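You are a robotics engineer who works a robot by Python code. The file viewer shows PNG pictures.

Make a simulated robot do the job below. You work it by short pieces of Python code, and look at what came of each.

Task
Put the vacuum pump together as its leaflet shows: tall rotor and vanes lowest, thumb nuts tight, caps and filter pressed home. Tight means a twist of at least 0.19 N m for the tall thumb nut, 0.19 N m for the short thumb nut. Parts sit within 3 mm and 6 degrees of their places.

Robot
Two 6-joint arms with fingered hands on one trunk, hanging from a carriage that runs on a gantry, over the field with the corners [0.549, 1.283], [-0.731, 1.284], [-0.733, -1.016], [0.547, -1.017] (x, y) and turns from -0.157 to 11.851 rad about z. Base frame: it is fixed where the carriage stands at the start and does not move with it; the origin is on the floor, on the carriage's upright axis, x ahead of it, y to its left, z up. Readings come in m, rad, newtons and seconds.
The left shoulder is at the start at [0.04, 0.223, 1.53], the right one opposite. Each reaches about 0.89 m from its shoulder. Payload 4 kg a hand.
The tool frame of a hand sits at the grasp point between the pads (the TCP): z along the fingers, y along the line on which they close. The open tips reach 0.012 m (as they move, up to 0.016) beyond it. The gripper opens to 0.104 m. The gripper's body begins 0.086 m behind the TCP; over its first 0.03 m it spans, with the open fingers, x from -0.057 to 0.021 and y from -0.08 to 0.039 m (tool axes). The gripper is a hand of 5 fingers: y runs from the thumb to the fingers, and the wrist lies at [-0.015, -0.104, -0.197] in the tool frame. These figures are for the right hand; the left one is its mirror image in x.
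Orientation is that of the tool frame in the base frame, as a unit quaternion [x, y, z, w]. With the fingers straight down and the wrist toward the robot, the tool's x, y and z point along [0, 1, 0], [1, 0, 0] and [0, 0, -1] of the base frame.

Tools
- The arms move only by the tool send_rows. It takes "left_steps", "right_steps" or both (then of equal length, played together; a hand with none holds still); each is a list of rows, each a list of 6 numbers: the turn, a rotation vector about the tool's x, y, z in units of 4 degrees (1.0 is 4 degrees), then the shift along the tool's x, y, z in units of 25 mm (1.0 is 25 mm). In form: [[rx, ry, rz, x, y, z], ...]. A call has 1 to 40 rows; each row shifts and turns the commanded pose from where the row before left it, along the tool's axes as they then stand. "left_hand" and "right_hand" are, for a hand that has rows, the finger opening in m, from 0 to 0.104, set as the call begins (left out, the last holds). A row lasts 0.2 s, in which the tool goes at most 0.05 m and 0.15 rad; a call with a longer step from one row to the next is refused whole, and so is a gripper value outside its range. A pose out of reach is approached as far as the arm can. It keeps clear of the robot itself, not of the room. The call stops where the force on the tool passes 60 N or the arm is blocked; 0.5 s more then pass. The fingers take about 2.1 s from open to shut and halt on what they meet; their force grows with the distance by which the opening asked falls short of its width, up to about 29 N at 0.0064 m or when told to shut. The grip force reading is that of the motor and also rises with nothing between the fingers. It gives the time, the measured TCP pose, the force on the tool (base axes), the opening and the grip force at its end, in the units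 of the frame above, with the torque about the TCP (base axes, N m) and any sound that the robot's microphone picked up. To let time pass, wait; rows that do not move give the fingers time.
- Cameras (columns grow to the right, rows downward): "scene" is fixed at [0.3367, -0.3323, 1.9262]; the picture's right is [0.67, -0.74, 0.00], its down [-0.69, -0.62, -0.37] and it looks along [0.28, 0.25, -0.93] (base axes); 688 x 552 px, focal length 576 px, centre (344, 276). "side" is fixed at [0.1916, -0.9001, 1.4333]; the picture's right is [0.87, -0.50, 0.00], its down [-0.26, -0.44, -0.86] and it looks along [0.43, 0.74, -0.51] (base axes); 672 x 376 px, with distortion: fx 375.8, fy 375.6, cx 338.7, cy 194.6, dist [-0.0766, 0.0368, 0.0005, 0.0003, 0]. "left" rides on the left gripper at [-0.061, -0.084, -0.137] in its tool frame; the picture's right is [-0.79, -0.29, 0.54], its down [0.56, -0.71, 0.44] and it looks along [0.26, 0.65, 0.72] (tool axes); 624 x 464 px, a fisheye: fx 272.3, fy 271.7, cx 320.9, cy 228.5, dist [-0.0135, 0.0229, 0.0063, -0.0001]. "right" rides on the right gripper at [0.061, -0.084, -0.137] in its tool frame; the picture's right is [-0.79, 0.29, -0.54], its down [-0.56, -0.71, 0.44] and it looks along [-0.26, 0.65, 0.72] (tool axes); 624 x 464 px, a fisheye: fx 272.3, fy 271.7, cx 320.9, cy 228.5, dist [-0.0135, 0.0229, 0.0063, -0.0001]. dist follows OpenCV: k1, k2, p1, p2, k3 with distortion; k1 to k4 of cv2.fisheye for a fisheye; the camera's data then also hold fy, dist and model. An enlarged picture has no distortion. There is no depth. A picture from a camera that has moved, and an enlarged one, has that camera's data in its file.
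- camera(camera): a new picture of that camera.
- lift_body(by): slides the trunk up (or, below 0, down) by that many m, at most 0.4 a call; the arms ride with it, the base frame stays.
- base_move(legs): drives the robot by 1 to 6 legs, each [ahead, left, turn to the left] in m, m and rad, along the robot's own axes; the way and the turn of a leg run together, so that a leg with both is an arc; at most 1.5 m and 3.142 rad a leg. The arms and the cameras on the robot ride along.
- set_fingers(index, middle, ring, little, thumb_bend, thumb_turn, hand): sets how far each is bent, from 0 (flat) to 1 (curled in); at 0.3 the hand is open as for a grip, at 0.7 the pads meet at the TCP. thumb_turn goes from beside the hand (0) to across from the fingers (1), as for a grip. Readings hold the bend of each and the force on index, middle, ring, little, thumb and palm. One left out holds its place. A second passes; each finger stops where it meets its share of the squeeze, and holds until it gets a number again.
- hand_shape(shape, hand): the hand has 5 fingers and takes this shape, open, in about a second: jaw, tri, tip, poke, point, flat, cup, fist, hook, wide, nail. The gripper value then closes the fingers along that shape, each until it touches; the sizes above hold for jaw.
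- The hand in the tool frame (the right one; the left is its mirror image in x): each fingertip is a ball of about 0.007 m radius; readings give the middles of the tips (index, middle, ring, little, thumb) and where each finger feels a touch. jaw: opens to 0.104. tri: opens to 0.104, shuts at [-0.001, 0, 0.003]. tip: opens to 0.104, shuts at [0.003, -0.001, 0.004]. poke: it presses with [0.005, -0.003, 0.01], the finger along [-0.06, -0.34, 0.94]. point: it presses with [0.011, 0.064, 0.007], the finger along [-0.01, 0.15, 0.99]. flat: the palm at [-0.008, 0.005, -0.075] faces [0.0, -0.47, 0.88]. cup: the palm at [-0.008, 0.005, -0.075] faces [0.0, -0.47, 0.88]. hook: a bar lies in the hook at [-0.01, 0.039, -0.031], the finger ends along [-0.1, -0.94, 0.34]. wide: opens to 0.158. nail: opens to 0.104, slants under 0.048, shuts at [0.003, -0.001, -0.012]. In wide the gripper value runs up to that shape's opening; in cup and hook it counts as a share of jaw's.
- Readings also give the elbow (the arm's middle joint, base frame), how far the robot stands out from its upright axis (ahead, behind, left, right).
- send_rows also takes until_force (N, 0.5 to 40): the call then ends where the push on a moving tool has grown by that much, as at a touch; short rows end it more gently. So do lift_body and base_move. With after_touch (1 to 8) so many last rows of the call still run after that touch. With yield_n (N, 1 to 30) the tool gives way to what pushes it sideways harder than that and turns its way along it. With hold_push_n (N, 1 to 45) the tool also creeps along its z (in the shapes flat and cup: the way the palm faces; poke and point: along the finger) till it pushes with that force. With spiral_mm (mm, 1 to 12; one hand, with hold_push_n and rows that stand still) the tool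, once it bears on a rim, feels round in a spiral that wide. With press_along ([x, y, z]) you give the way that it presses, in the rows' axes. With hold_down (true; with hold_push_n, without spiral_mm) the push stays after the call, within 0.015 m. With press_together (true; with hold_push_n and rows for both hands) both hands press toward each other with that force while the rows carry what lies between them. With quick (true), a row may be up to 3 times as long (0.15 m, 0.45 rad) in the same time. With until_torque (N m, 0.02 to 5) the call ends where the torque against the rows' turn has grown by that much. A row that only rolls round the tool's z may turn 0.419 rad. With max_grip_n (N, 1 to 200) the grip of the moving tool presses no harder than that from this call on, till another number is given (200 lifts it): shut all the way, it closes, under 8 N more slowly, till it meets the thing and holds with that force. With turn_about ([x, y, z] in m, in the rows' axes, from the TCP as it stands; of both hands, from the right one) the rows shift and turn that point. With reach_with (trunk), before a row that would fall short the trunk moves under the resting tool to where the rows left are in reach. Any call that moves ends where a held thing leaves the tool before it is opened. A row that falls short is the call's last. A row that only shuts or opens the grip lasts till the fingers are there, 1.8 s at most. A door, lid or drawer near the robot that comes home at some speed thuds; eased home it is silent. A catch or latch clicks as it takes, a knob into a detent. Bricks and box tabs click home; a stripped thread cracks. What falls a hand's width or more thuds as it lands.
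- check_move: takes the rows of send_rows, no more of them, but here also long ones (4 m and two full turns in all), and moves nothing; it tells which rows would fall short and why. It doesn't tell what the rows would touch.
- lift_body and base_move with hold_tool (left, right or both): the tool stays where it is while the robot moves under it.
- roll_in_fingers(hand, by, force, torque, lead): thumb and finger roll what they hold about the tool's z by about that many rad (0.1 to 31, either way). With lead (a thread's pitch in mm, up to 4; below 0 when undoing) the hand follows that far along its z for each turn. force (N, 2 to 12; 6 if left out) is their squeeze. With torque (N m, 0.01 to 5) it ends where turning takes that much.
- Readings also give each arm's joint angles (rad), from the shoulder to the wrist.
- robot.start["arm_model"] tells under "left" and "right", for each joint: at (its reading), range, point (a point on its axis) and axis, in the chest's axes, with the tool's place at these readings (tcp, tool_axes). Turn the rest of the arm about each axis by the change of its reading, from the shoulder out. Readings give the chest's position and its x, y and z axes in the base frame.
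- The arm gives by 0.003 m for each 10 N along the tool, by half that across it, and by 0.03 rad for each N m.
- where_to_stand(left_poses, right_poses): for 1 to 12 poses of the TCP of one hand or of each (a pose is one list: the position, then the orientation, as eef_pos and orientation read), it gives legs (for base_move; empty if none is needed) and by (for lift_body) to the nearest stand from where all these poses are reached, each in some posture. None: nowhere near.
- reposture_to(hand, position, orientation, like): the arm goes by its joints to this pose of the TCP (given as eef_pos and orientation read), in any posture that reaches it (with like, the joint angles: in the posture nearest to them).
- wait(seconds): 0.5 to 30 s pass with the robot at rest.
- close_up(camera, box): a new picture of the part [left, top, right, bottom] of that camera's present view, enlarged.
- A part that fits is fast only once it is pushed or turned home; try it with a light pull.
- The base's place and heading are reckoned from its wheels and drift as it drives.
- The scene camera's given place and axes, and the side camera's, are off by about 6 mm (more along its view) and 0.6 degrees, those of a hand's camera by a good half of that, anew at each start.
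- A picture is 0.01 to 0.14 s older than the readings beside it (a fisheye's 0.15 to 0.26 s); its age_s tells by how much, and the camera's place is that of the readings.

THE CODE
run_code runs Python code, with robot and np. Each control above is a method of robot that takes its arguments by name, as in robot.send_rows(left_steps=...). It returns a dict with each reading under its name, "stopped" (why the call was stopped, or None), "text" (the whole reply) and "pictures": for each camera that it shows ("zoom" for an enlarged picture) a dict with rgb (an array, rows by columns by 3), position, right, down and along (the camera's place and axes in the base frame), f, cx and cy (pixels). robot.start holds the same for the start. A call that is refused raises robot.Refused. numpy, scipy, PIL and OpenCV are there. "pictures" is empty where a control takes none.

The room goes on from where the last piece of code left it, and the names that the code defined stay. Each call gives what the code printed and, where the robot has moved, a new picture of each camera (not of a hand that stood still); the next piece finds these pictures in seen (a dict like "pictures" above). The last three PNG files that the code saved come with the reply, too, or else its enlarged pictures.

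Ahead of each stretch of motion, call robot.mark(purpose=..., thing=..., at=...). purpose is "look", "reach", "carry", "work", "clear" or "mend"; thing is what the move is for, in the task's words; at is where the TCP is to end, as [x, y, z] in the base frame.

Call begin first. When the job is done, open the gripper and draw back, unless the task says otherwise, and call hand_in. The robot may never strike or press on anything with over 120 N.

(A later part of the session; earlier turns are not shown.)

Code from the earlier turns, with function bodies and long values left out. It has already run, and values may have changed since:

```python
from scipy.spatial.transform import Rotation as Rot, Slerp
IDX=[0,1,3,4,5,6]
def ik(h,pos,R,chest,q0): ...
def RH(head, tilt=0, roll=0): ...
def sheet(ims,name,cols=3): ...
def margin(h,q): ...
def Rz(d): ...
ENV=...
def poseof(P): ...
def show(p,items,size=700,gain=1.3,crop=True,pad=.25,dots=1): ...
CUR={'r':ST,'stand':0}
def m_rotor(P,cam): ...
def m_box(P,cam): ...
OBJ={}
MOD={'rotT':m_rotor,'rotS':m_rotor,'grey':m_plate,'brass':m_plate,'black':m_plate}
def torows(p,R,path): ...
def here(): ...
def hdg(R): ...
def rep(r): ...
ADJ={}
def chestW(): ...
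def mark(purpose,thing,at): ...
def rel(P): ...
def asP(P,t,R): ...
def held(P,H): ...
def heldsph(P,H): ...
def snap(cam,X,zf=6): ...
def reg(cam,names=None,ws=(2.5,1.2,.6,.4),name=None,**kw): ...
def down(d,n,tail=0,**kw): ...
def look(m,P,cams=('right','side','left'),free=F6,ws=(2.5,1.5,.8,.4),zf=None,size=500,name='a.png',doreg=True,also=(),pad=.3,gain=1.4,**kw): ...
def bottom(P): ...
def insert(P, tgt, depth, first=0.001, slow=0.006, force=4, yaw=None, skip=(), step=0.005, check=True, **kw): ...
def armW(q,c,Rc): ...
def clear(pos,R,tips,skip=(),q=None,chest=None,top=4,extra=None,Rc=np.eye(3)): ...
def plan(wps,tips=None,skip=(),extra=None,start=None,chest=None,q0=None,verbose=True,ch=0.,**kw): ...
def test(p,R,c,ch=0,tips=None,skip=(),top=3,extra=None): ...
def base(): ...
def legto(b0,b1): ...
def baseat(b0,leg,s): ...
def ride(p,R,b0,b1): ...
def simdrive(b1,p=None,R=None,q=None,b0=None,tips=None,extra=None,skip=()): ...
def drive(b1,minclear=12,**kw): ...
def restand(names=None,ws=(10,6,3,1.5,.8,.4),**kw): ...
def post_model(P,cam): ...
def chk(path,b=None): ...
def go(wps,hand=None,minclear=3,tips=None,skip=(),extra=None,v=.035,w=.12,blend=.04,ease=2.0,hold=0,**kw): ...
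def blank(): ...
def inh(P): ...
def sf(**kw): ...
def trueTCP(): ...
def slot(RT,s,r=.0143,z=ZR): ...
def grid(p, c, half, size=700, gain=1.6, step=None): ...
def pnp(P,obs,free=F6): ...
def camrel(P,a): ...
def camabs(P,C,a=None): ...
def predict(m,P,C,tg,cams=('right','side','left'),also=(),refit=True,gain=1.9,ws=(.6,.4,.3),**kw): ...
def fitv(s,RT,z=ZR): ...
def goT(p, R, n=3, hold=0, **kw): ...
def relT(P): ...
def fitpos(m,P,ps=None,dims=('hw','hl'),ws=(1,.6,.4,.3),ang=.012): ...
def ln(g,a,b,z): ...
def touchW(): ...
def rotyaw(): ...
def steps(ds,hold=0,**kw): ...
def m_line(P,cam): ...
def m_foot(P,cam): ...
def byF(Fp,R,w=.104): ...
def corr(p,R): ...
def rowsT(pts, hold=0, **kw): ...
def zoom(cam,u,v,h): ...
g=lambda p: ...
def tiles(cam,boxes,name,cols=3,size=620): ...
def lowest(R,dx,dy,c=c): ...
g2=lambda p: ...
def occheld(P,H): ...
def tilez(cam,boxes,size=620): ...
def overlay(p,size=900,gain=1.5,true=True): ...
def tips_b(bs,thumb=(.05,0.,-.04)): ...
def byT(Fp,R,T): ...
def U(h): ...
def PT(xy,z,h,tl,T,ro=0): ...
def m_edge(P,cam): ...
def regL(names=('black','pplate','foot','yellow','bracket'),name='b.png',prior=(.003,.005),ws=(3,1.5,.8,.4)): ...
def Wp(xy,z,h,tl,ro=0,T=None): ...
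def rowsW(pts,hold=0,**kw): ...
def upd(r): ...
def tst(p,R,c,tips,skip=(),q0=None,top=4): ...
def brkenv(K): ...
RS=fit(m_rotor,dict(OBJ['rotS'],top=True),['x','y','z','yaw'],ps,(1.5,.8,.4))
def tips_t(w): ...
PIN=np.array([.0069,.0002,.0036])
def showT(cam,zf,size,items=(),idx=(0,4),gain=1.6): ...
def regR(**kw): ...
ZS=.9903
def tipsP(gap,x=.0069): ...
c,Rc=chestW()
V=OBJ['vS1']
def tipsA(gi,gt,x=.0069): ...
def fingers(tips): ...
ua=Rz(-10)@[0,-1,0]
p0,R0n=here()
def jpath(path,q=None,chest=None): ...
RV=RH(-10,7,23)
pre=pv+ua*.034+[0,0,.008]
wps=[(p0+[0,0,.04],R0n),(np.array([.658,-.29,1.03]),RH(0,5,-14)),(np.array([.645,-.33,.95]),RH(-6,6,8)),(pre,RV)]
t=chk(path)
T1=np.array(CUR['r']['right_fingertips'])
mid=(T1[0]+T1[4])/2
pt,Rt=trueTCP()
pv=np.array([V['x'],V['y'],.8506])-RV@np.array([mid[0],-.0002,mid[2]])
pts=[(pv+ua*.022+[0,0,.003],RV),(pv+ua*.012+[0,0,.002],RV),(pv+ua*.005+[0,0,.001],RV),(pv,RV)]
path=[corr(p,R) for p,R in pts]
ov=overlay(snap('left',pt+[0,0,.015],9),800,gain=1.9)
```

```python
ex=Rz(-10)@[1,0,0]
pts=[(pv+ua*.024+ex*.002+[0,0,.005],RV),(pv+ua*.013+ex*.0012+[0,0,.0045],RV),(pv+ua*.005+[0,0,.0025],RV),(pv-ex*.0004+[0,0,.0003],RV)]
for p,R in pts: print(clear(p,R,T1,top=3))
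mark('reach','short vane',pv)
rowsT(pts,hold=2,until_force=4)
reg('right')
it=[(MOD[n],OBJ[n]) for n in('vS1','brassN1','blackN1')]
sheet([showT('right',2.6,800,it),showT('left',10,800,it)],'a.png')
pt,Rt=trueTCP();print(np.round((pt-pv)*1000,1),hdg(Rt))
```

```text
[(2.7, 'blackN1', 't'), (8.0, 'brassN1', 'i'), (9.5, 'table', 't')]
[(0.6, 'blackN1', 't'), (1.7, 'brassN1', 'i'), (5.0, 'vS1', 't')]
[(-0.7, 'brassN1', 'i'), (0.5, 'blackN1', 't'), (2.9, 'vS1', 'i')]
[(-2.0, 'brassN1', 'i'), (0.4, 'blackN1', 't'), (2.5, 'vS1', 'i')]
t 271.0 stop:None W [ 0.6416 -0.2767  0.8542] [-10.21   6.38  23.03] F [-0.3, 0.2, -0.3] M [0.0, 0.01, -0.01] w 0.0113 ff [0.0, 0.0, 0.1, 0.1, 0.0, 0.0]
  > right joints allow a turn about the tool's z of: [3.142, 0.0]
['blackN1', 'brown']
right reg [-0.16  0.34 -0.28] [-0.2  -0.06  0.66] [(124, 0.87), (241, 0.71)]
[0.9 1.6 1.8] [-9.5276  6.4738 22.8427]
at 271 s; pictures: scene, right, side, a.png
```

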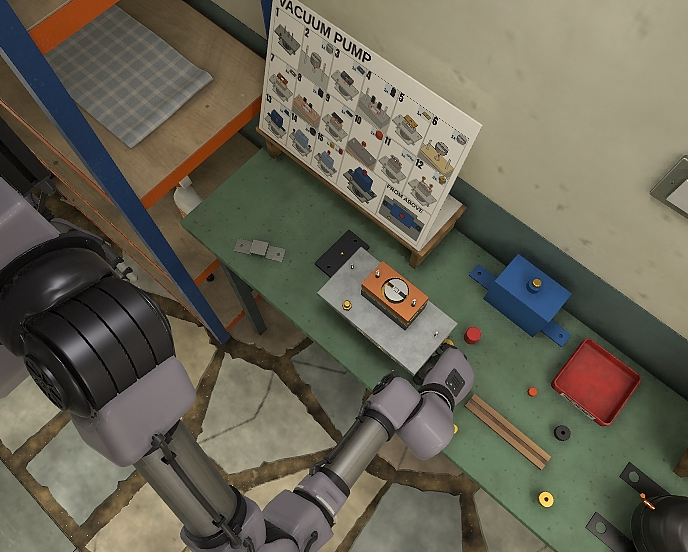

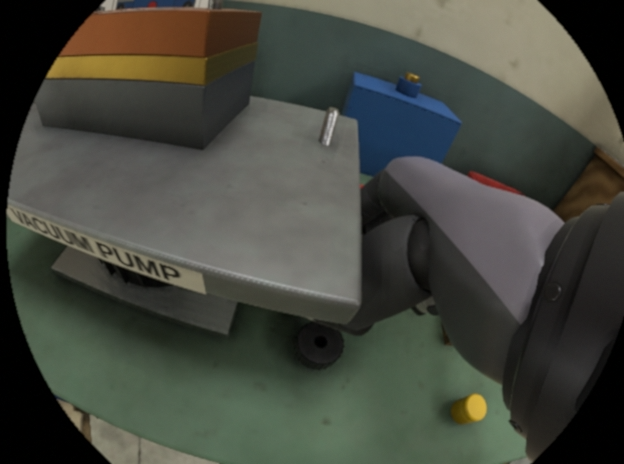

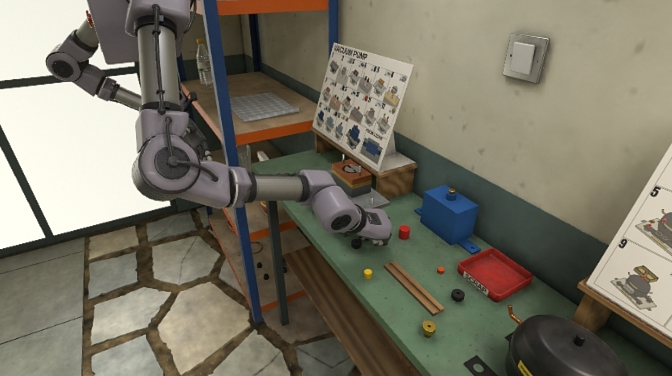

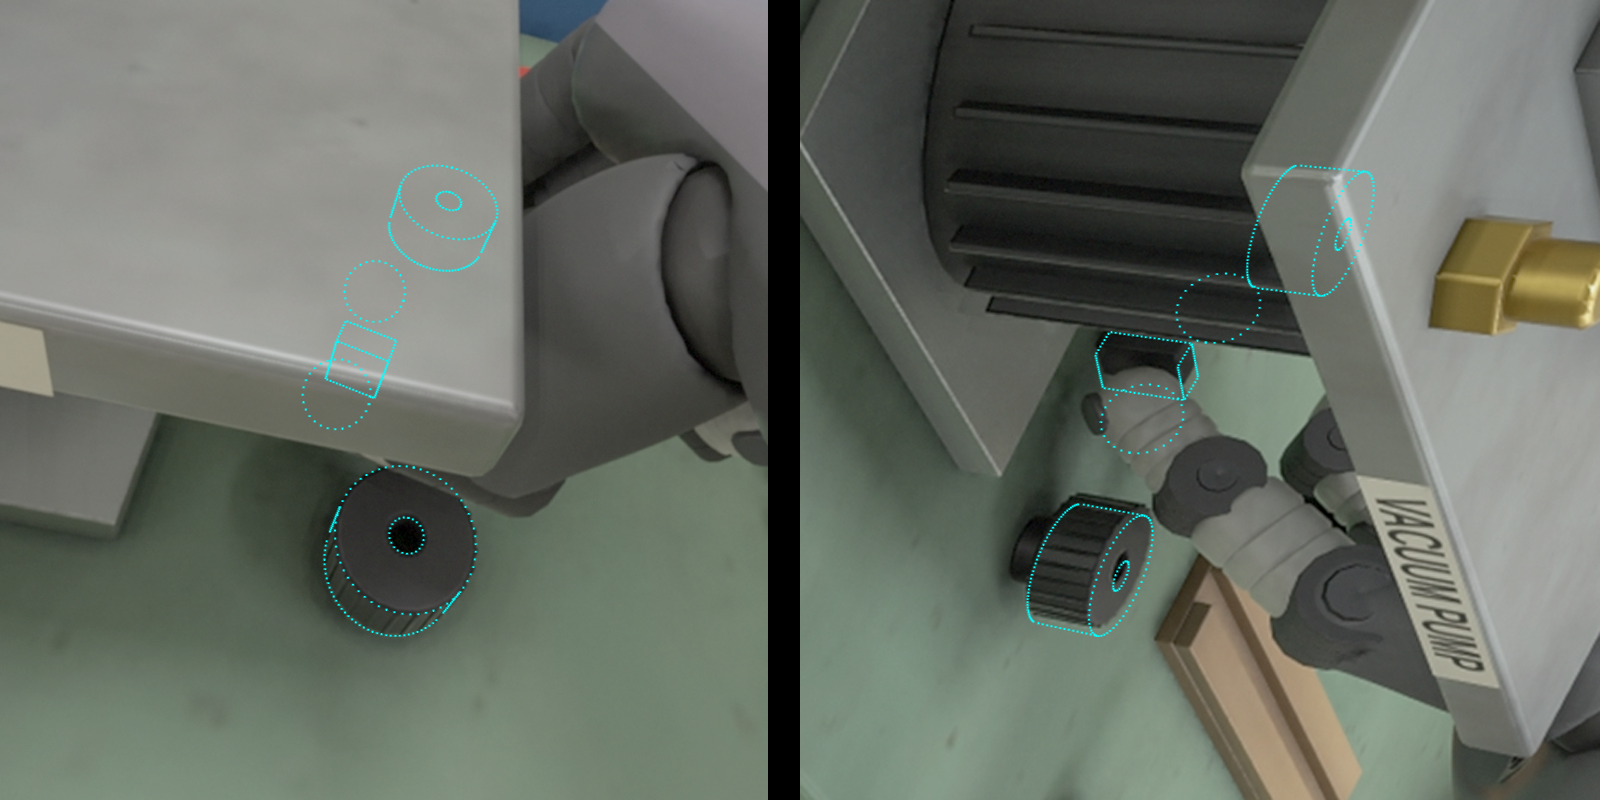

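```python
steps([[-.6,-1.2,-1.8]],hold=1,until_force=4)
r=sf(index=.697,thumb_bend=.702,thumb_turn=.95)
reg('right')
pt,Rt=trueTCP();print(np.round((pt-pv)*1000,1),hdg(Rt),touchW())
sheet([showT('left',12,800,it)],'a.png')
```

```text
t 271.6 stop:None W [ 0.6409 -0.2793  0.8544] [-10.21   6.38  23.03] F [-0.3, 0.4, -0.6] M [0.0, 0.01, -0.01] w 0.0113 ff [0.0, 0.1, 0.0, 0.1, 0.0, 0.1]
  > right joints allow a turn about the tool's z of: [3.142, 0.0]
  tip [ 0.6555 -0.2737  0.8543] None
t 272.8 stop:None W [ 0.6409 -0.2794  0.8544] [-10.21   6.38  23.03] F [-0.3, -0.2, -0.1] M [-0.03, -0.02, 0.0] w 0.0027 ff [2.4, 0.0, 0.0, 0.0, 2.3, 0.0]
  tips [[0.0061, 0.0088, 0.0034], [-0.0096, -0.0037, -0.0476], [-0.0261, -0.0074, -0.055], [-0.0416, -0.0107, -0.0625], [0.0057, -0.009, 0.0031]] [0.7, 0.93, 0.95, 0.96, 0.69, 0.98] [[0.0062, 0.0029, 0.0025], None, None, None, [0.0058, -0.0031, 0.003]]
['blackN1', 'brown']
right reg [-0.45 -1.1   0.12] [-0.15  0.01  0.75] [(131, 0.82), (249, 0.68)]
[-0.1  1.   0.9] [-9.4372  6.3974 22.8817] [array([ 0.6449, -0.2733,  0.8548]), None, None, None, array([ 0.6391, -0.2724,  0.8536])]
at 273 s; pictures: scene, right, side, a.png
```

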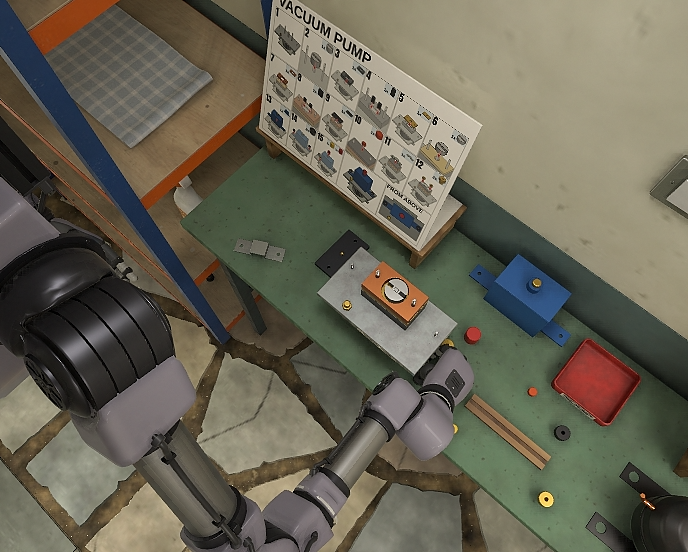

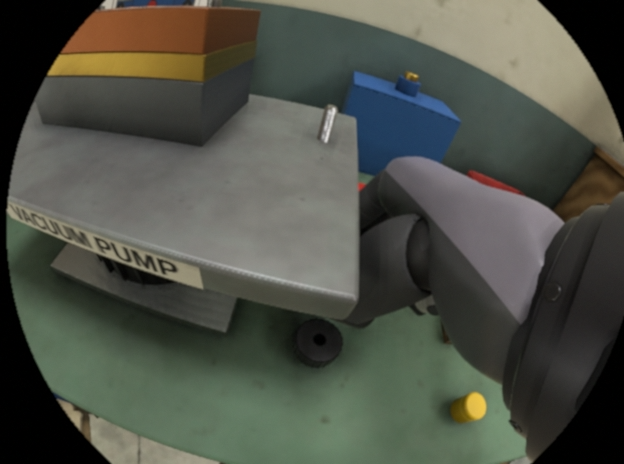

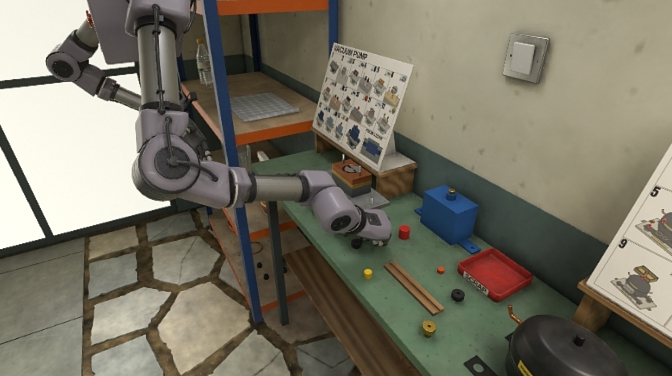

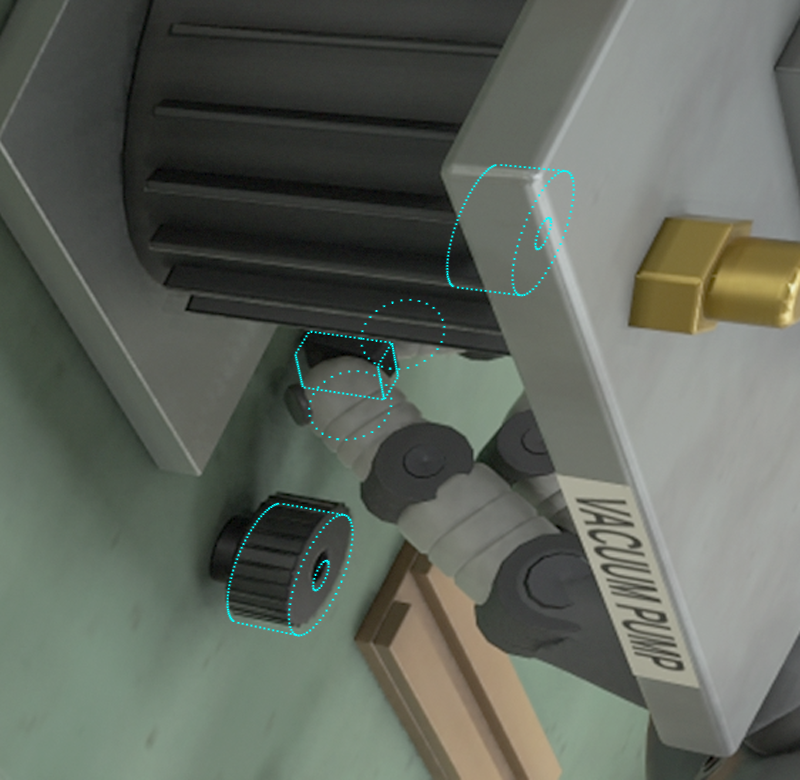

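```python
T2=np.array(CUR['r']['right_fingertips'])
tl=slot(RS,+1,.0138,ZS)
for ro in(0,8,14,18,23):
  for hd,ti in((0,6),(6,6),(-6,6)):
    R=RH(hd,ti,ro);p=tl+[0,0,.0105]-R@PIN
    print(ro,hd,clear(p,R,T2,skip=('stack',),top=2))
for y in(-.315,-.325,-.335):
  for ro in (23,0):
    R=RH(-8,4,ro);p=np.array([.642,y,.85])-R@PIN
    print(y,ro,tst(p,R,c,tipsA(.003,.003),skip=('vS1','table'),top=3))
```

```text
0 0 [(18.4, 'studR', 'r'), (18.5, 'studL', 't')]
0 6 [(18.1, 'studR', 'r'), (18.7, 'studL', 'i')]
0 -6 [(17.6, 'studL', 't'), (19.3, 'studR', 'r')]
8 0 [(11.4, 'studR', 'r'), (18.5, 'studL', 't')]
8 6 [(11.3, 'studR', 'r'), (18.7, 'studL', 'i')]
8 -6 [(12.2, 'studR', 'r'), (17.6, 'studL', 't')]
14 0 [(6.1, 'studR', 'r'), (18.6, 'studL', 't')]
14 6 [(6.1, 'studR', 'r'), (18.7, 'studL', 'i')]
14 -6 [(6.8, 'studR', 'r'), (17.7, 'studL', 't')]
18 0 [(2.6, 'studR', 'r'), (18.6, 'studL', 't')]
18 6 [(2.8, 'studR', 'r'), (18.7, 'studL', 'i')]
18 -6 [(3.2, 'studR', 'r'), (17.7, 'studL', 't')]
23 0 [(-1.7, 'studR', 'r'), (18.6, 'studL', 't')]
23 6 [(-1.1, 'studR', 'r'), (18.7, 'studL', 'i')]
23 -6 [(-1.3, 'studR', 'r'), (17.7, 'studL', 't')]
-0.315 23 (np.float64(0.0), array([-0.33,  0.76,  1.53,  1.29, -0.49, -0.13]), [(17.4, 'blackN1', 't'), (18.4, 'rail', 'l'), (21.3, 'brassN1', 'i')])
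-0.315 0 (np.float64(0.0), array([-0.35,  0.56,  1.67,  0.32, -0.61,  0.33]), [(13.4, 'blackN1', 't'), (16.1, 'brassN1', 'i'), (21.6, 'plate', 't')])
-0.325 23 (np.float64(0.0), array([-0.32,  0.78,  1.51,  1.35, -0.49, -0.18]), [(18.1, 'rail', 'l'), (26.1, 'blackN1', 't'), (30.4, 'brassN1', 'i')])
-0.325 0 (np.float64(0.0), array([-0.35,  0.58,  1.65,  0.35, -0.59,  0.32]), [(21.6, 'blackN1', 't'), (25.1, 'brassN1', 'i'), (31.6, 'plate', 't')])
-0.335 23 (np.float64(0.0), array([-0.31,  0.8 ,  1.48,  1.41, -0.5 , -0.23]), [(15.9, 'rail', 'r'), (35.3, 'blackN1', 't'), (39.5, 'brassN1', 'i')])
-0.335 0 (np.float64(0.0), array([-0.35,  0.6 ,  1.63,  0.38, -0.57,  0.31]), [(30.5, 'blackN1', 't'), (34.5, 'brassN1', 'i'), (34.6, 'rail', 'r')])
at 273 s; pictures: none, as the robot has not moved
```

```python
ENV.pop('vS1',None)
pt,Rt=trueTCP()
Pm=dict(OBJ['vS2'],x=V['x'],y=V['y'],z=.853,yaw=V['yaw'],rx=0,ry=0,parts='tvb')
Hv=relT(Pm);ex_=heldsph(Pm,Hv);print(np.round(Hv[0]*1000,1))
p0,R0n=here()
Rp=RH(2,4,15);pp=tl+[0,0,.015+.010]-Rp@Hv[0]
for ro1,ro2 in((14,4),(10,0),(8,-4)):
    wps=[(p0+ua*.008+ex*.001+[0,0,.004],R0n),(p0+ua*.045+ex*.005+[0,0,.012],R0n),(np.array([.648,-.318,.96]),RH(-4,3,ro1)),(np.array([.652,-.262,1.05]),RH(0,2,ro2)),(pp+[0,-.01,.028],RH(2,4,12)),(pp,Rp)]
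    path=plan(wps,tips=T2,extra=ex_,skip=('table',),blend=.03);print(chk(path))
jpath(path)
```

```text
[6.1 0.3 2. ]
13 rows ikerr 0.0059 margins [0.   0.45 0.31 1.72 1.37 0.05] |j6|>0.41 qend [-1.15  2.11  2.   -0.82 -0.52  2.95] 
   [(2.8, 'brassN1', 'i', 0.0), (4.6, 'blackN1', 't', 0.0), (9.9, 'stack', 'held', 0.98), (11.0, 'plate', 't', 0.0), (12.9, 'studR', 'held', 0.8), (15.7, 'tabs', 'held', 0.0)]
every row is in reach
13 rows ikerr 0.0000 margins [0.54 0.95 0.2  1.72 0.87 2.1 ] |j6|>0.41 qend [-0.31  0.55  2.26  0.53 -1.1   0.4 ] 
   [(2.8, 'brassN1', 'i', 0.0), (4.6, 'blackN1', 't', 0.0), (9.9, 'stack', 'held', 0.98), (11.0, 'plate', 't', 0.0), (12.7, 'studR', 'held', 0.8), (15.7, 'tabs', 'held', 0.0)]
every row is in reach
13 rows ikerr 0.0000 margins [0.59 0.95 0.2  1.72 0.87 2.22] |j6|>0.41 qend [-0.31  0.55  2.26  0.53 -1.1   0.4 ] 
   [(2.8, 'brassN1', 'i', 0.0), (4.6, 'blackN1', 't', 0.0), (9.9, 'stack', 'held', 0.98), (11.0, 'plate', 't', 0.0), (12.4, 'studR', 'held', 0.8), (15.7, 'tabs', 'held', 0.0)]
every row is in reach
[ 0.641 -0.287  0.858] [-10.   6.  23.] [-0.39  0.68  1.66  1.01 -0.43  0.1 ] 0.0
[ 0.639 -0.311  0.864] [-10.   6.  23.] [-0.4   0.75  1.63  1.14 -0.41  0.04] 0.0
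[ 0.64  -0.323  0.887] [-9.  6. 20.] [-0.44  0.82  1.7   1.01 -0.42  0.18] 0.0
[ 0.644 -0.321  0.921] [-6.  5. 14.] [-0.49  0.89  1.82  0.77 -0.48  0.42] 0.0
[ 0.647 -0.316  0.954] [-4.  3.  9.] [-0.53  0.97  1.93  0.61 -0.57  0.58] 0.0
[ 0.649 -0.303  0.984] [-3.  3.  5.] [-0.56  1.04  2.03  0.48 -0.66  0.72] 0.0
[ 0.65  -0.285  1.013] [-2.  3.  1.] [-0.56  1.07  2.15  0.4  -0.78  0.78] 0.0
[ 0.652 -0.265  1.039] [-0.  2. -3.] [-0.48  0.99  2.25  0.38 -0.99  0.7 ] 0.0
[ 0.654 -0.238  1.048] [1. 2. 0.] [-0.41  0.9   2.3   0.42 -1.07  0.62] 0.0
[ 0.658 -0.204  1.046] [1. 3. 6.] [-0.35  0.77  2.32  0.47 -1.11  0.54] 0.0
[ 0.661 -0.171  1.042] [ 2.  4. 11.] [-0.31  0.65  2.32  0.51 -1.14  0.48] 0.0
[ 0.661 -0.159  1.024] [ 2.  4. 14.] [-0.31  0.57  2.28  0.53 -1.11  0.42] 0.0
[ 0.661 -0.156  1.016] [ 2.  4. 15.] [-0.31  0.55  2.26  0.53 -1.1   0.4 ] 0.0
at 273 s; pictures: scene, side
```

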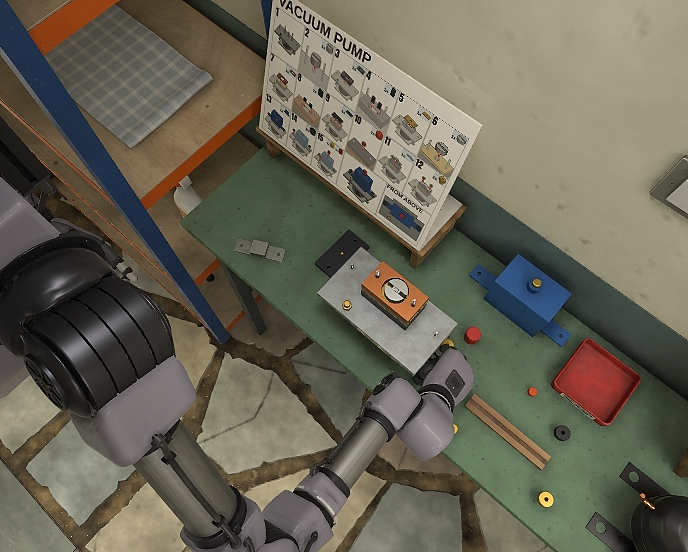

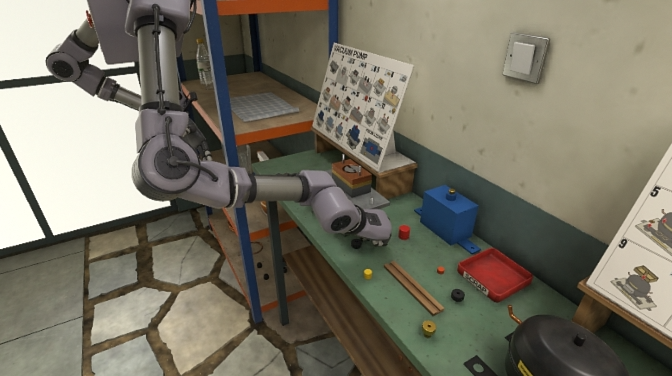

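```python
wps=[(p0+ua*.002+[0,0,.005],R0n),(p0+ua*.045+ex*.004+[0,0,.014],R0n),(np.array([.648,-.318,.96]),RH(-4,3,9)),(np.array([.652,-.262,1.052]),RH(0,2,-2)),(pp+[0,-.008,.03],RH(2,4,12)),(pp+[0,0,.002],Rp)]
mark('carry','short vane',pp)
go(wps,tips=T2,extra=ex_,skip=('table',),blend=.03,v=.03,ease=3.5,minclear=2,hold=2)
regR(brown=True)
pt,Rt=trueTCP();Pm=asP(Pm,pt+Rt@Hv[0],Rt@Hv[1]);print(bottom(Pm)-tl)
reg('left')
ps=[snap(k,poseof(Pm)[0]-[0,0,.01],z) for k,z in (('right',5),('side',6),('left',12),('scene',6))]
sheet([show(p,[(m_box,Pm),(m_rotor,RS)],480,pad=.2,gain=1.9,dots=.6) for p in ps],'a.png',4)
```

```text
17 rows ikerr 0.0000 margins [0.56 0.95 0.19 1.74 0.86 2.14] |j6|>0.40 qend [-0.31  0.55  2.26  0.53 -1.1   0.4 ] 
   [(4.2, 'brassN1', 'i', 0.0), (6.4, 'blackN1', 't', 0.0), (8.3, 'plate', 't', 0.0), (11.9, 'stack', 'held', 0.98), (13.5, 'tabs', 'held', 0.0), (14.5, 'studR', 'held', 0.78)]
t 276.7 stop:None W [ 0.661  -0.1546  1.0158] [ 2.38  4.06 14.72] F [0.1, 0.3, 0.8] M [-0.02, -0.02, 0.01] w 0.0024 ff [2.5, 0.0, 0.0, 0.0, 2.5, 0.0]
  > right joints allow a turn about the tool's z of: [1.571, -1.92]
  miss mm [-0.14  1.29 -1.79] deg [-0.28 -0.07  0.36]
['black', 'bracket', 'brown']
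right reg [-0.4  -1.45  0.62] [ 0.06 -0.14 -0.02] [(181, 0.95), (426, 0.92), (176, 0.81)]
[-0.0005 -0.0011  0.0093]
['black', 'housing', 'bracket', 'yellow', 'blackN1', 'blackN2', 'brassN2', 'orange', 'brown']
left reg [-0.14 -1.11  0.94] [ 0.03 -0.   -0.13] [(318, 0.95), (240, 0.84), (423, 0.59), (127, 0.84), (157, 0.78), (114, 0.51), (157, 0.8), (20, 0.35), (266, 0.72)]
at 277 s; pictures: scene, right, side, a.png
```

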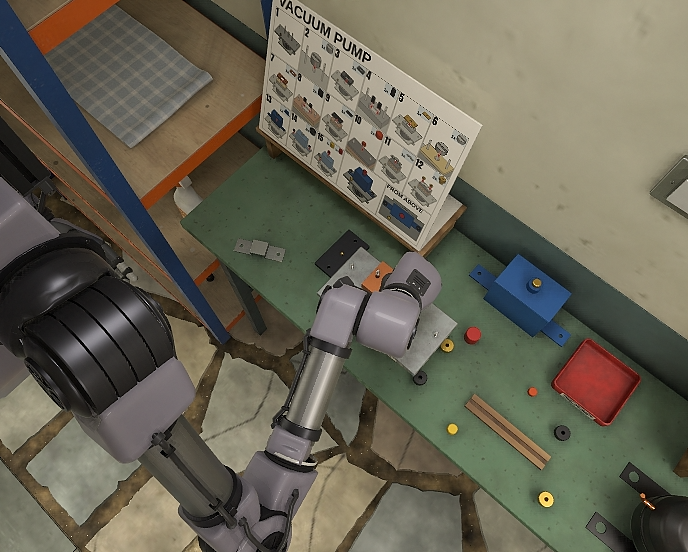

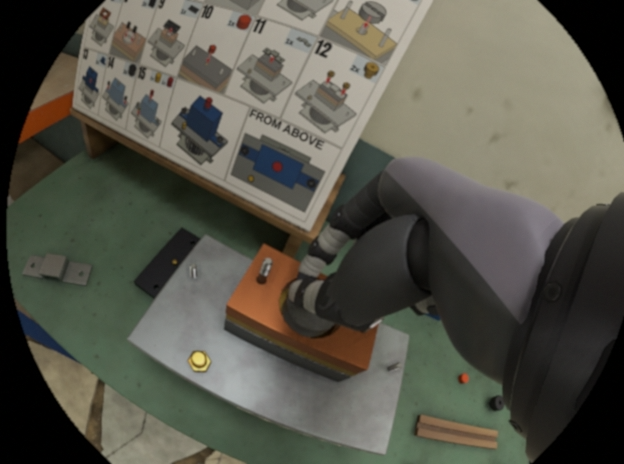

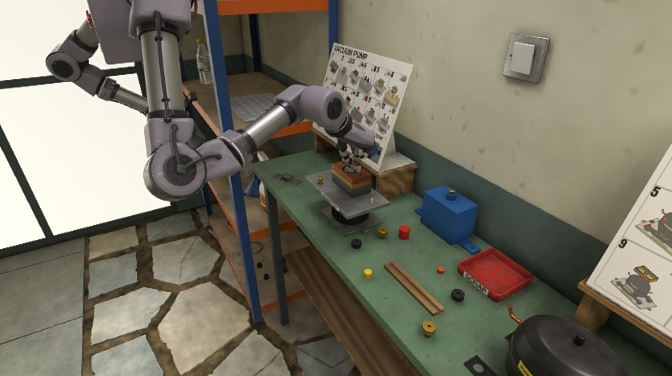

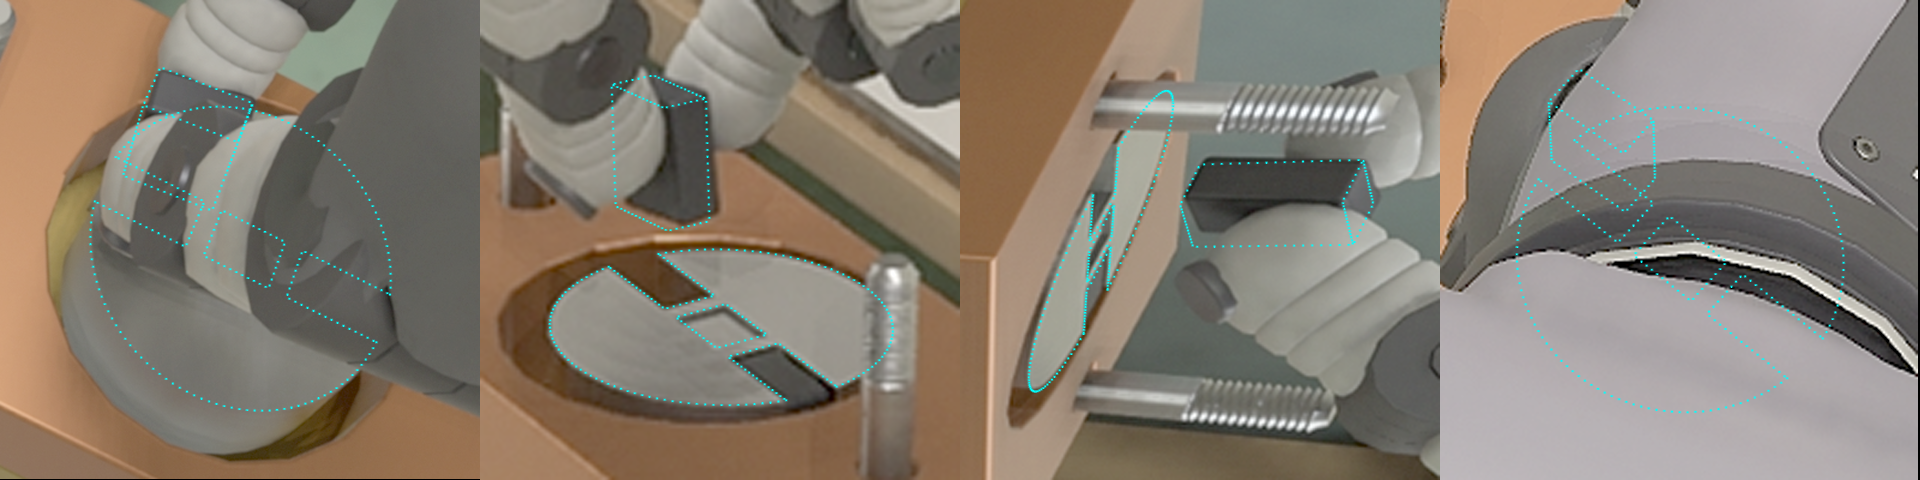

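```python
Pf=dict(Pm);Pf['x']+=.001;Pf['z']+=.001
Pf=look(m_box,Pf,zf={'right':7},doreg=False,ws=(1.5,1,.6,.4),size=620,gain=2.1,pad=.35,prior={'yaw':.1,'rx':.1,'ry':.06})
print(np.round((bottom(Pf)-tl)*1000,2),np.degrees([Pf['yaw'],Pf['rx'],Pf['ry']]))
sheet([show(p,[(m_box,Pf)],620,pad=.35,gain=2.1,dots=0) for p in look.ps],'b.png')
```

```text
{'x': 661.51, 'y': -148.46, 'z': 1014.53, 'yaw': 5.67, 'rx': -8.05, 'ry': -3.93} [('right', 18, 0.67), ('side', 55, 0.96), ('left', 56, 0.96)]
[ 1.21 -1.03  9.45] [ 5.67   -8.0465 -3.9253]
at 277 s; pictures: a.png, b.png
```

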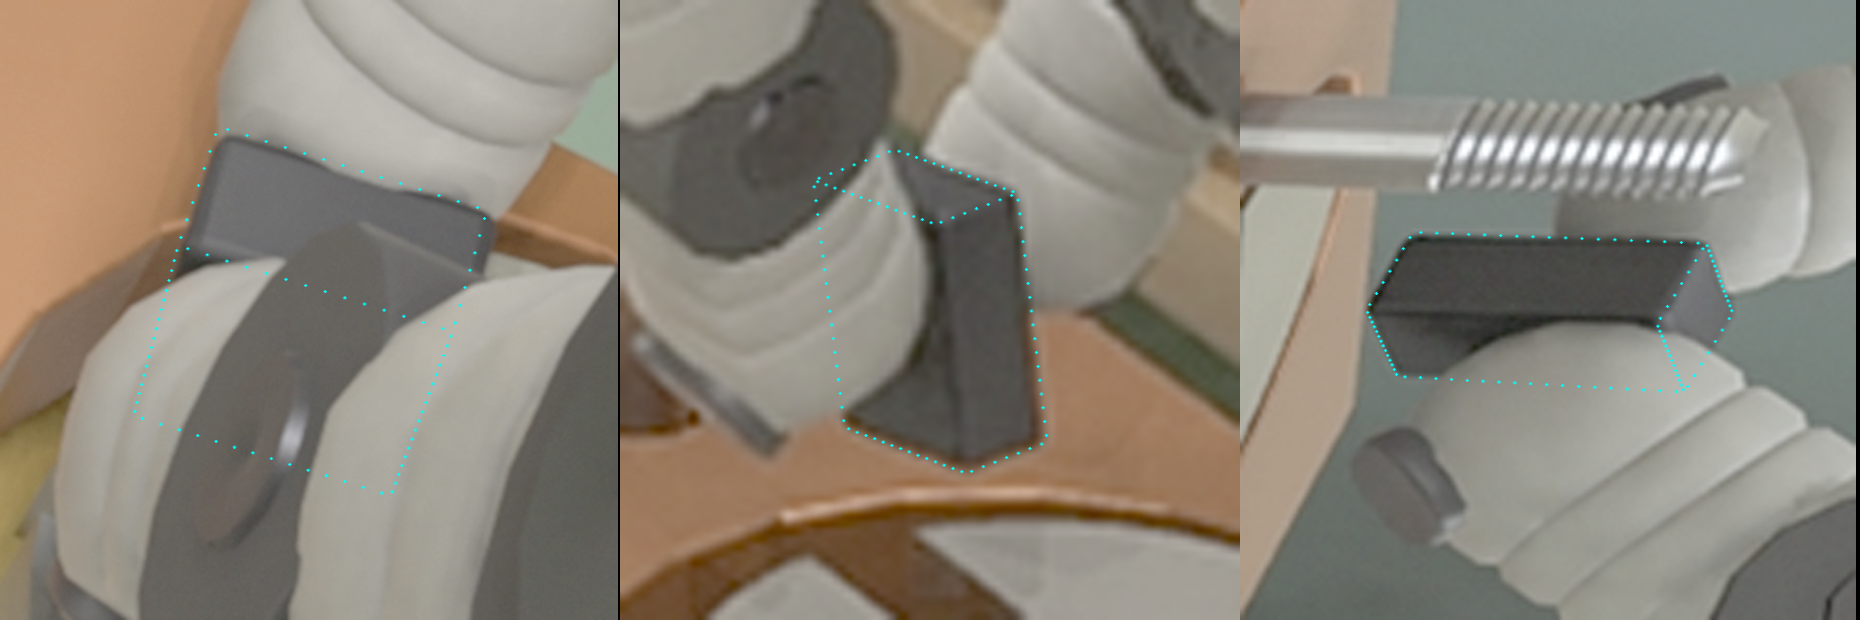

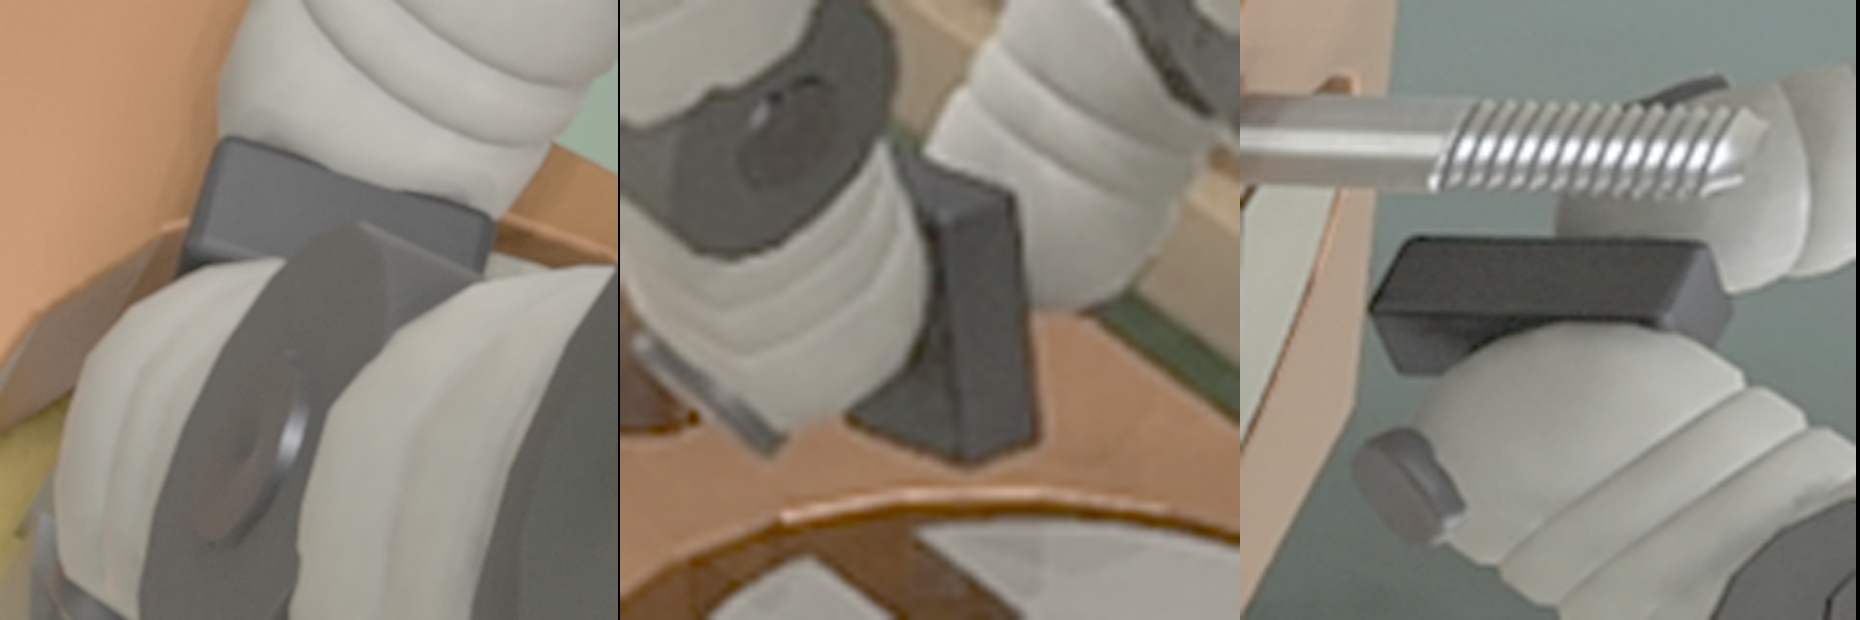

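```python
def moveheld(P,foot,Rn,n=3,hold=2,**kw):
    # carry the held part so that its foot's middle is at foot, with orientation Rn
    t,R=poseof(P);D=Rn@R.T;p0,R0_=here();b=bottom(P);p1=np.array(foot)+D@(p0-b);R1=D@R0_
    sl=Slerp([0,1],Rot.from_matrix([R0_,R1]));s=(1-np.cos(np.pi*np.arange(1,n+1)/n))/4+np.arange(1,n+1)/n/2
    r=upd(robot.send_rows(right_steps=torows(p0,R0_,[(p0+(p1-p0)*a,sl(min(a,1)).as_matrix()) for a in s])+[[0.]*6]*hold,**kw));rep(r);return r
Pm=Pf;Cv=camrel(Pm,ADJ['right'])
Rn=Rot.from_euler('x',-8,degrees=True).as_matrix()@Rz(-.1)
moveheld(Pm,tl+[0,.0003,.003],Rn)
Pp=held(Pm,rel(Pm))
regR(brown=True);reg('left');Pp=camabs(Pm,Cv);print('pred',np.round((bottom(Pp)-tl)*1000,2),np.degrees([Pp['yaw'],Pp['rx'],Pp['ry']]))
Pf=look(m_box,Pp,zf={'right':7},doreg=False,ws=(1.2,.8,.5,.4),size=620,gain=2.1,pad=.35,prior={'yaw':.05,'rx':.05,'ry':.04})
print(np.round((bottom(Pf)-tl)*1000,2),np.degrees([Pf['yaw'],Pf['rx'],Pf['ry']]))
sheet([show(p,[(m_box,Pf),(m_rotor,RS)],620,pad=.15,gain=2.1,dots=.6) for p in look.ps],'b.png')
```

```text
t 277.9 stop:None W [ 0.661  -0.1544  1.0086] [-3.79  1.13 15.  ] F [0.2, -0.2, 0.7] M [-0.01, 0.05, 0.02] w 0.0024 ff [2.5, 0.0, 0.0, 0.0, 2.6, 0.0]
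  > right joints allow a turn about the tool's z of: [1.571, -2.094]
['black', 'bracket', 'yellow', 'brown']
right reg [ 0.04 -0.88  1.82] [ 0.04 -0.16 -0.31] [(190, 0.88), (432, 0.91), (126, 0.98), (163, 0.8)]
['black', 'housing', 'bracket', 'yellow', 'blackN1', 'blackN2', 'brassN2', 'orange', 'brown']
left reg [-0.23 -0.84  0.92] [ 0.03  0.01 -0.14] [(318, 0.96), (236, 0.86), (424, 0.66), (127, 0.84), (157, 0.77), (110, 0.52), (157, 0.87), (21, 0.29), (246, 0.73)]
pred [ 1.05 -0.21  3.93] [-0.5673 -7.9399 -0.1234]
{'x': 661.81, 'y': -147.58, 'z': 1008.71, 'yaw': 0.28, 'rx': -7.71, 'ry': -0.52} [('right', 21, 0.76), ('side', 56, 0.93), ('left', 57, 0.95)]
[ 0.62 -0.07  3.58] [ 0.2839 -7.7085 -0.5218]
at 278 s; pictures: scene, right, side, a.png, b.png
```

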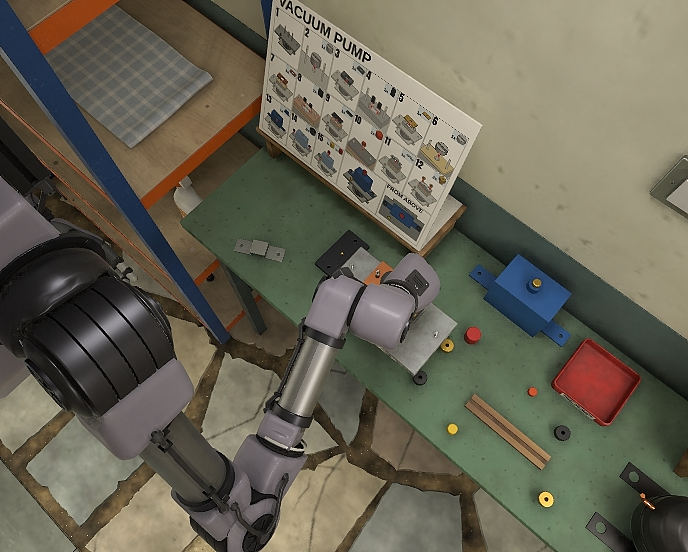

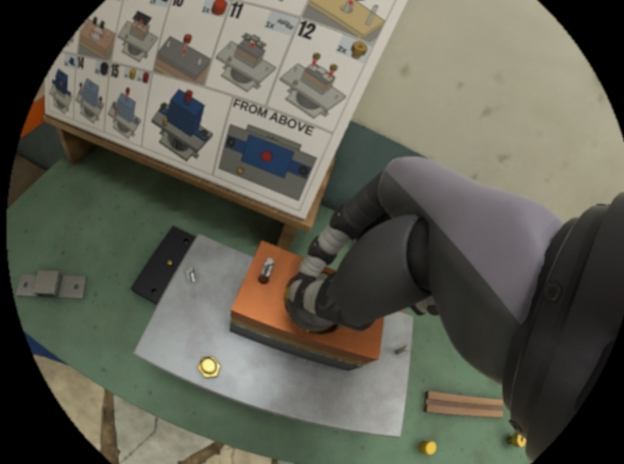

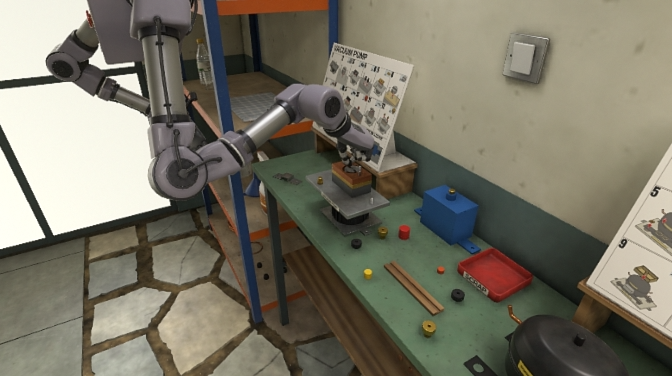

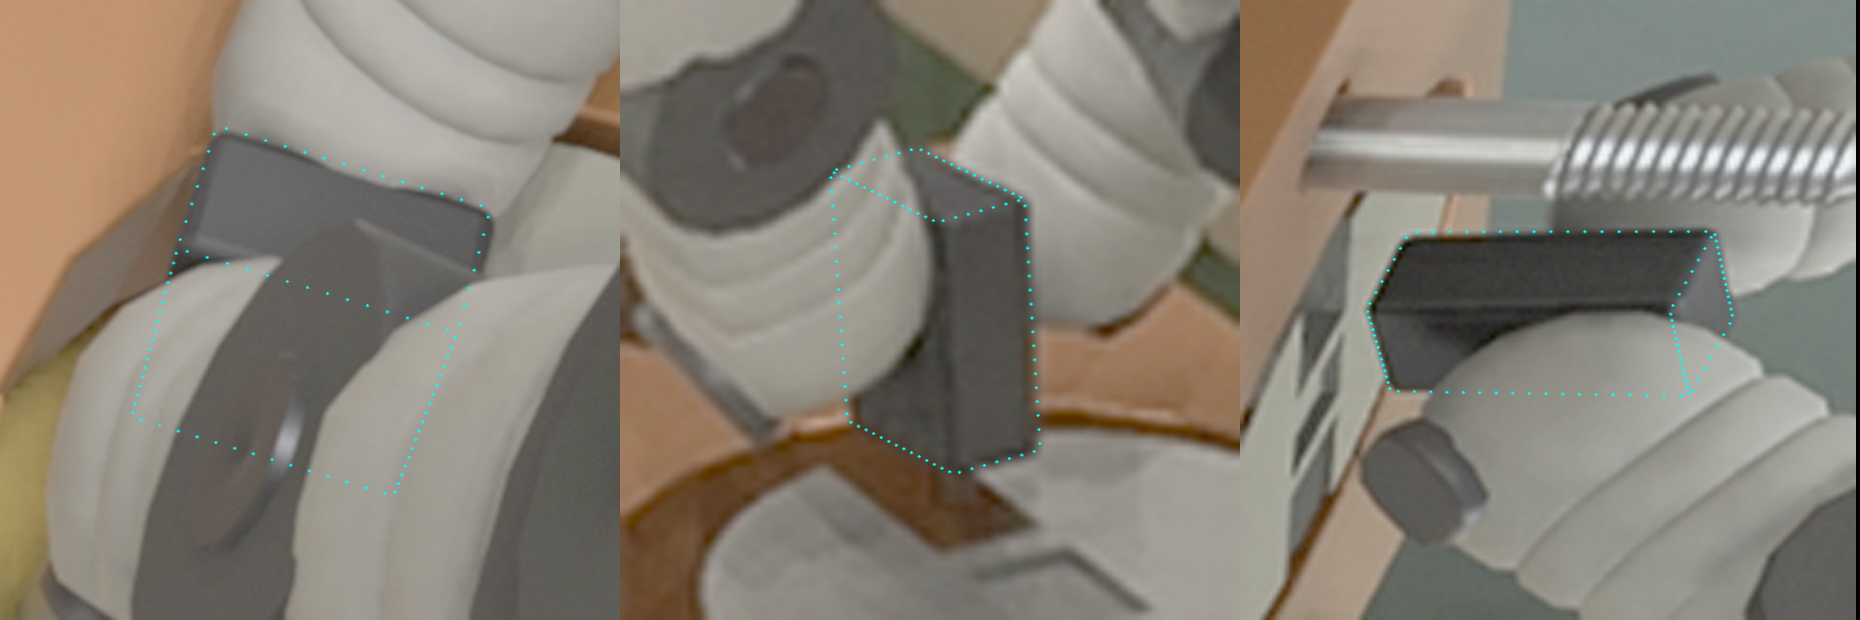

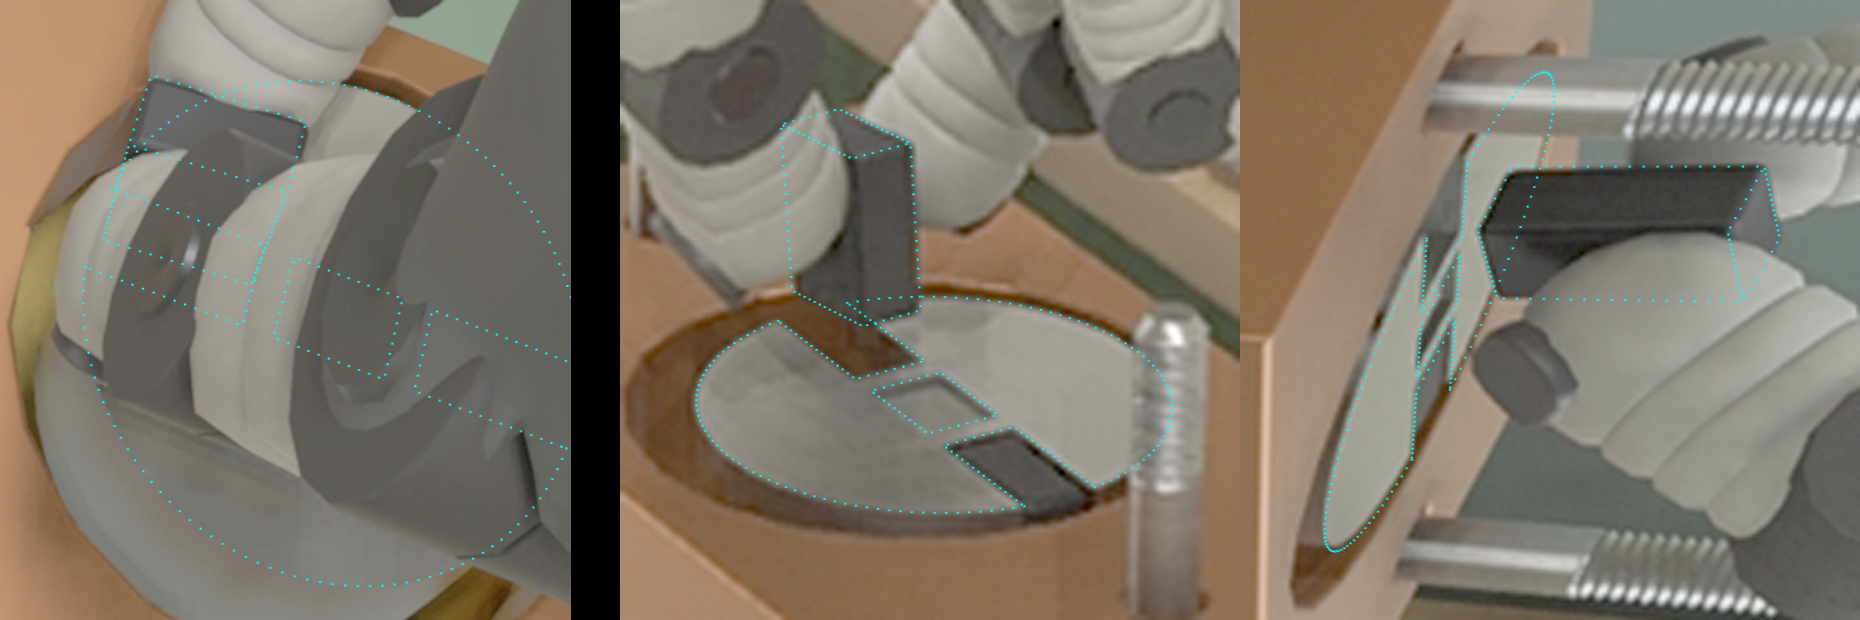

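```python
Pm=Pf;Cv=camrel(Pm,ADJ['right'])
steps([[-.6,.4,-1.2],[-.6,.4,-2.7],[-.6,.4,-4.2],[-.6,.4,-5.5]],hold=2,until_force=3)
regR(brown=True);reg('left');Pp=camabs(Pm,Cv);print('pred',np.round((bottom(Pp)-tl)*1000,2),np.degrees([Pp['yaw'],Pp['rx'],Pp['ry']]))
Pf=look(m_box,dict(Pp,parts='tv'),zf={'right':7},doreg=False,ws=(1.,.6,.4),size=620,gain=2.1,pad=.35,prior={'yaw':.05,'rx':.03,'ry':.04})
print(np.round((bottom(Pf)-tl)*1000,2),np.degrees([Pf['yaw'],Pf['rx'],Pf['ry']]))
sheet([show(p,[(m_box,Pf),(m_rotor,RS)],620,pad=.15,gain=2.1,dots=.6) for p in look.ps],'a.png')
```

```text
t 279.3 stop:None W [ 0.659  -0.1534  1.003 ] [-3.79  1.13 15.  ] F [0.1, -0.1, -0.4] M [0.02, -0.03, 0.0] w 0.0024 ff [2.6, 0.0, 0.0, 0.0, 2.4, 0.0]
  > right joints allow a turn about the tool's z of: [1.571, -2.094]
  tip [ 0.6673 -0.1474  1.0005] [array([ 0.6624, -0.1469,  0.9999]), None, None, None, array([ 0.6567, -0.1469,  1.0011])]
['black', 'bracket', 'yellow', 'brown']
right reg [-1.11 -0.52  0.62] [-0.01 -0.22 -0.03] [(190, 0.81), (430, 0.88), (126, 0.99), (152, 0.83)]
['black', 'housing', 'bracket', 'yellow', 'blackN1', 'blackN2', 'brassN2', 'orange', 'brown']
left reg [-0.17 -1.    1.06] [ 0.05 -0.   -0.13] [(318, 0.95), (239, 0.84), (424, 0.58), (127, 0.85), (157, 0.78), (116, 0.49), (157, 0.81), (22, 0.32), (229, 0.61)]
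pred [ 0.07  1.35 -1.8 ] [ 0.5569 -7.7604 -0.6229]
{'x': 660.88, 'y': -146.13, 'z': 1003.67, 'yaw': -0.14, 'rx': -7.63, 'ry': -1.04} [('right', 27, 0.7), ('side', 33, 0.91), ('left', 36, 0.97)]
[-0.17  1.4  -1.45] [-0.1383 -7.6309 -1.0413]
at 279 s; pictures: scene, right, side, a.png
```

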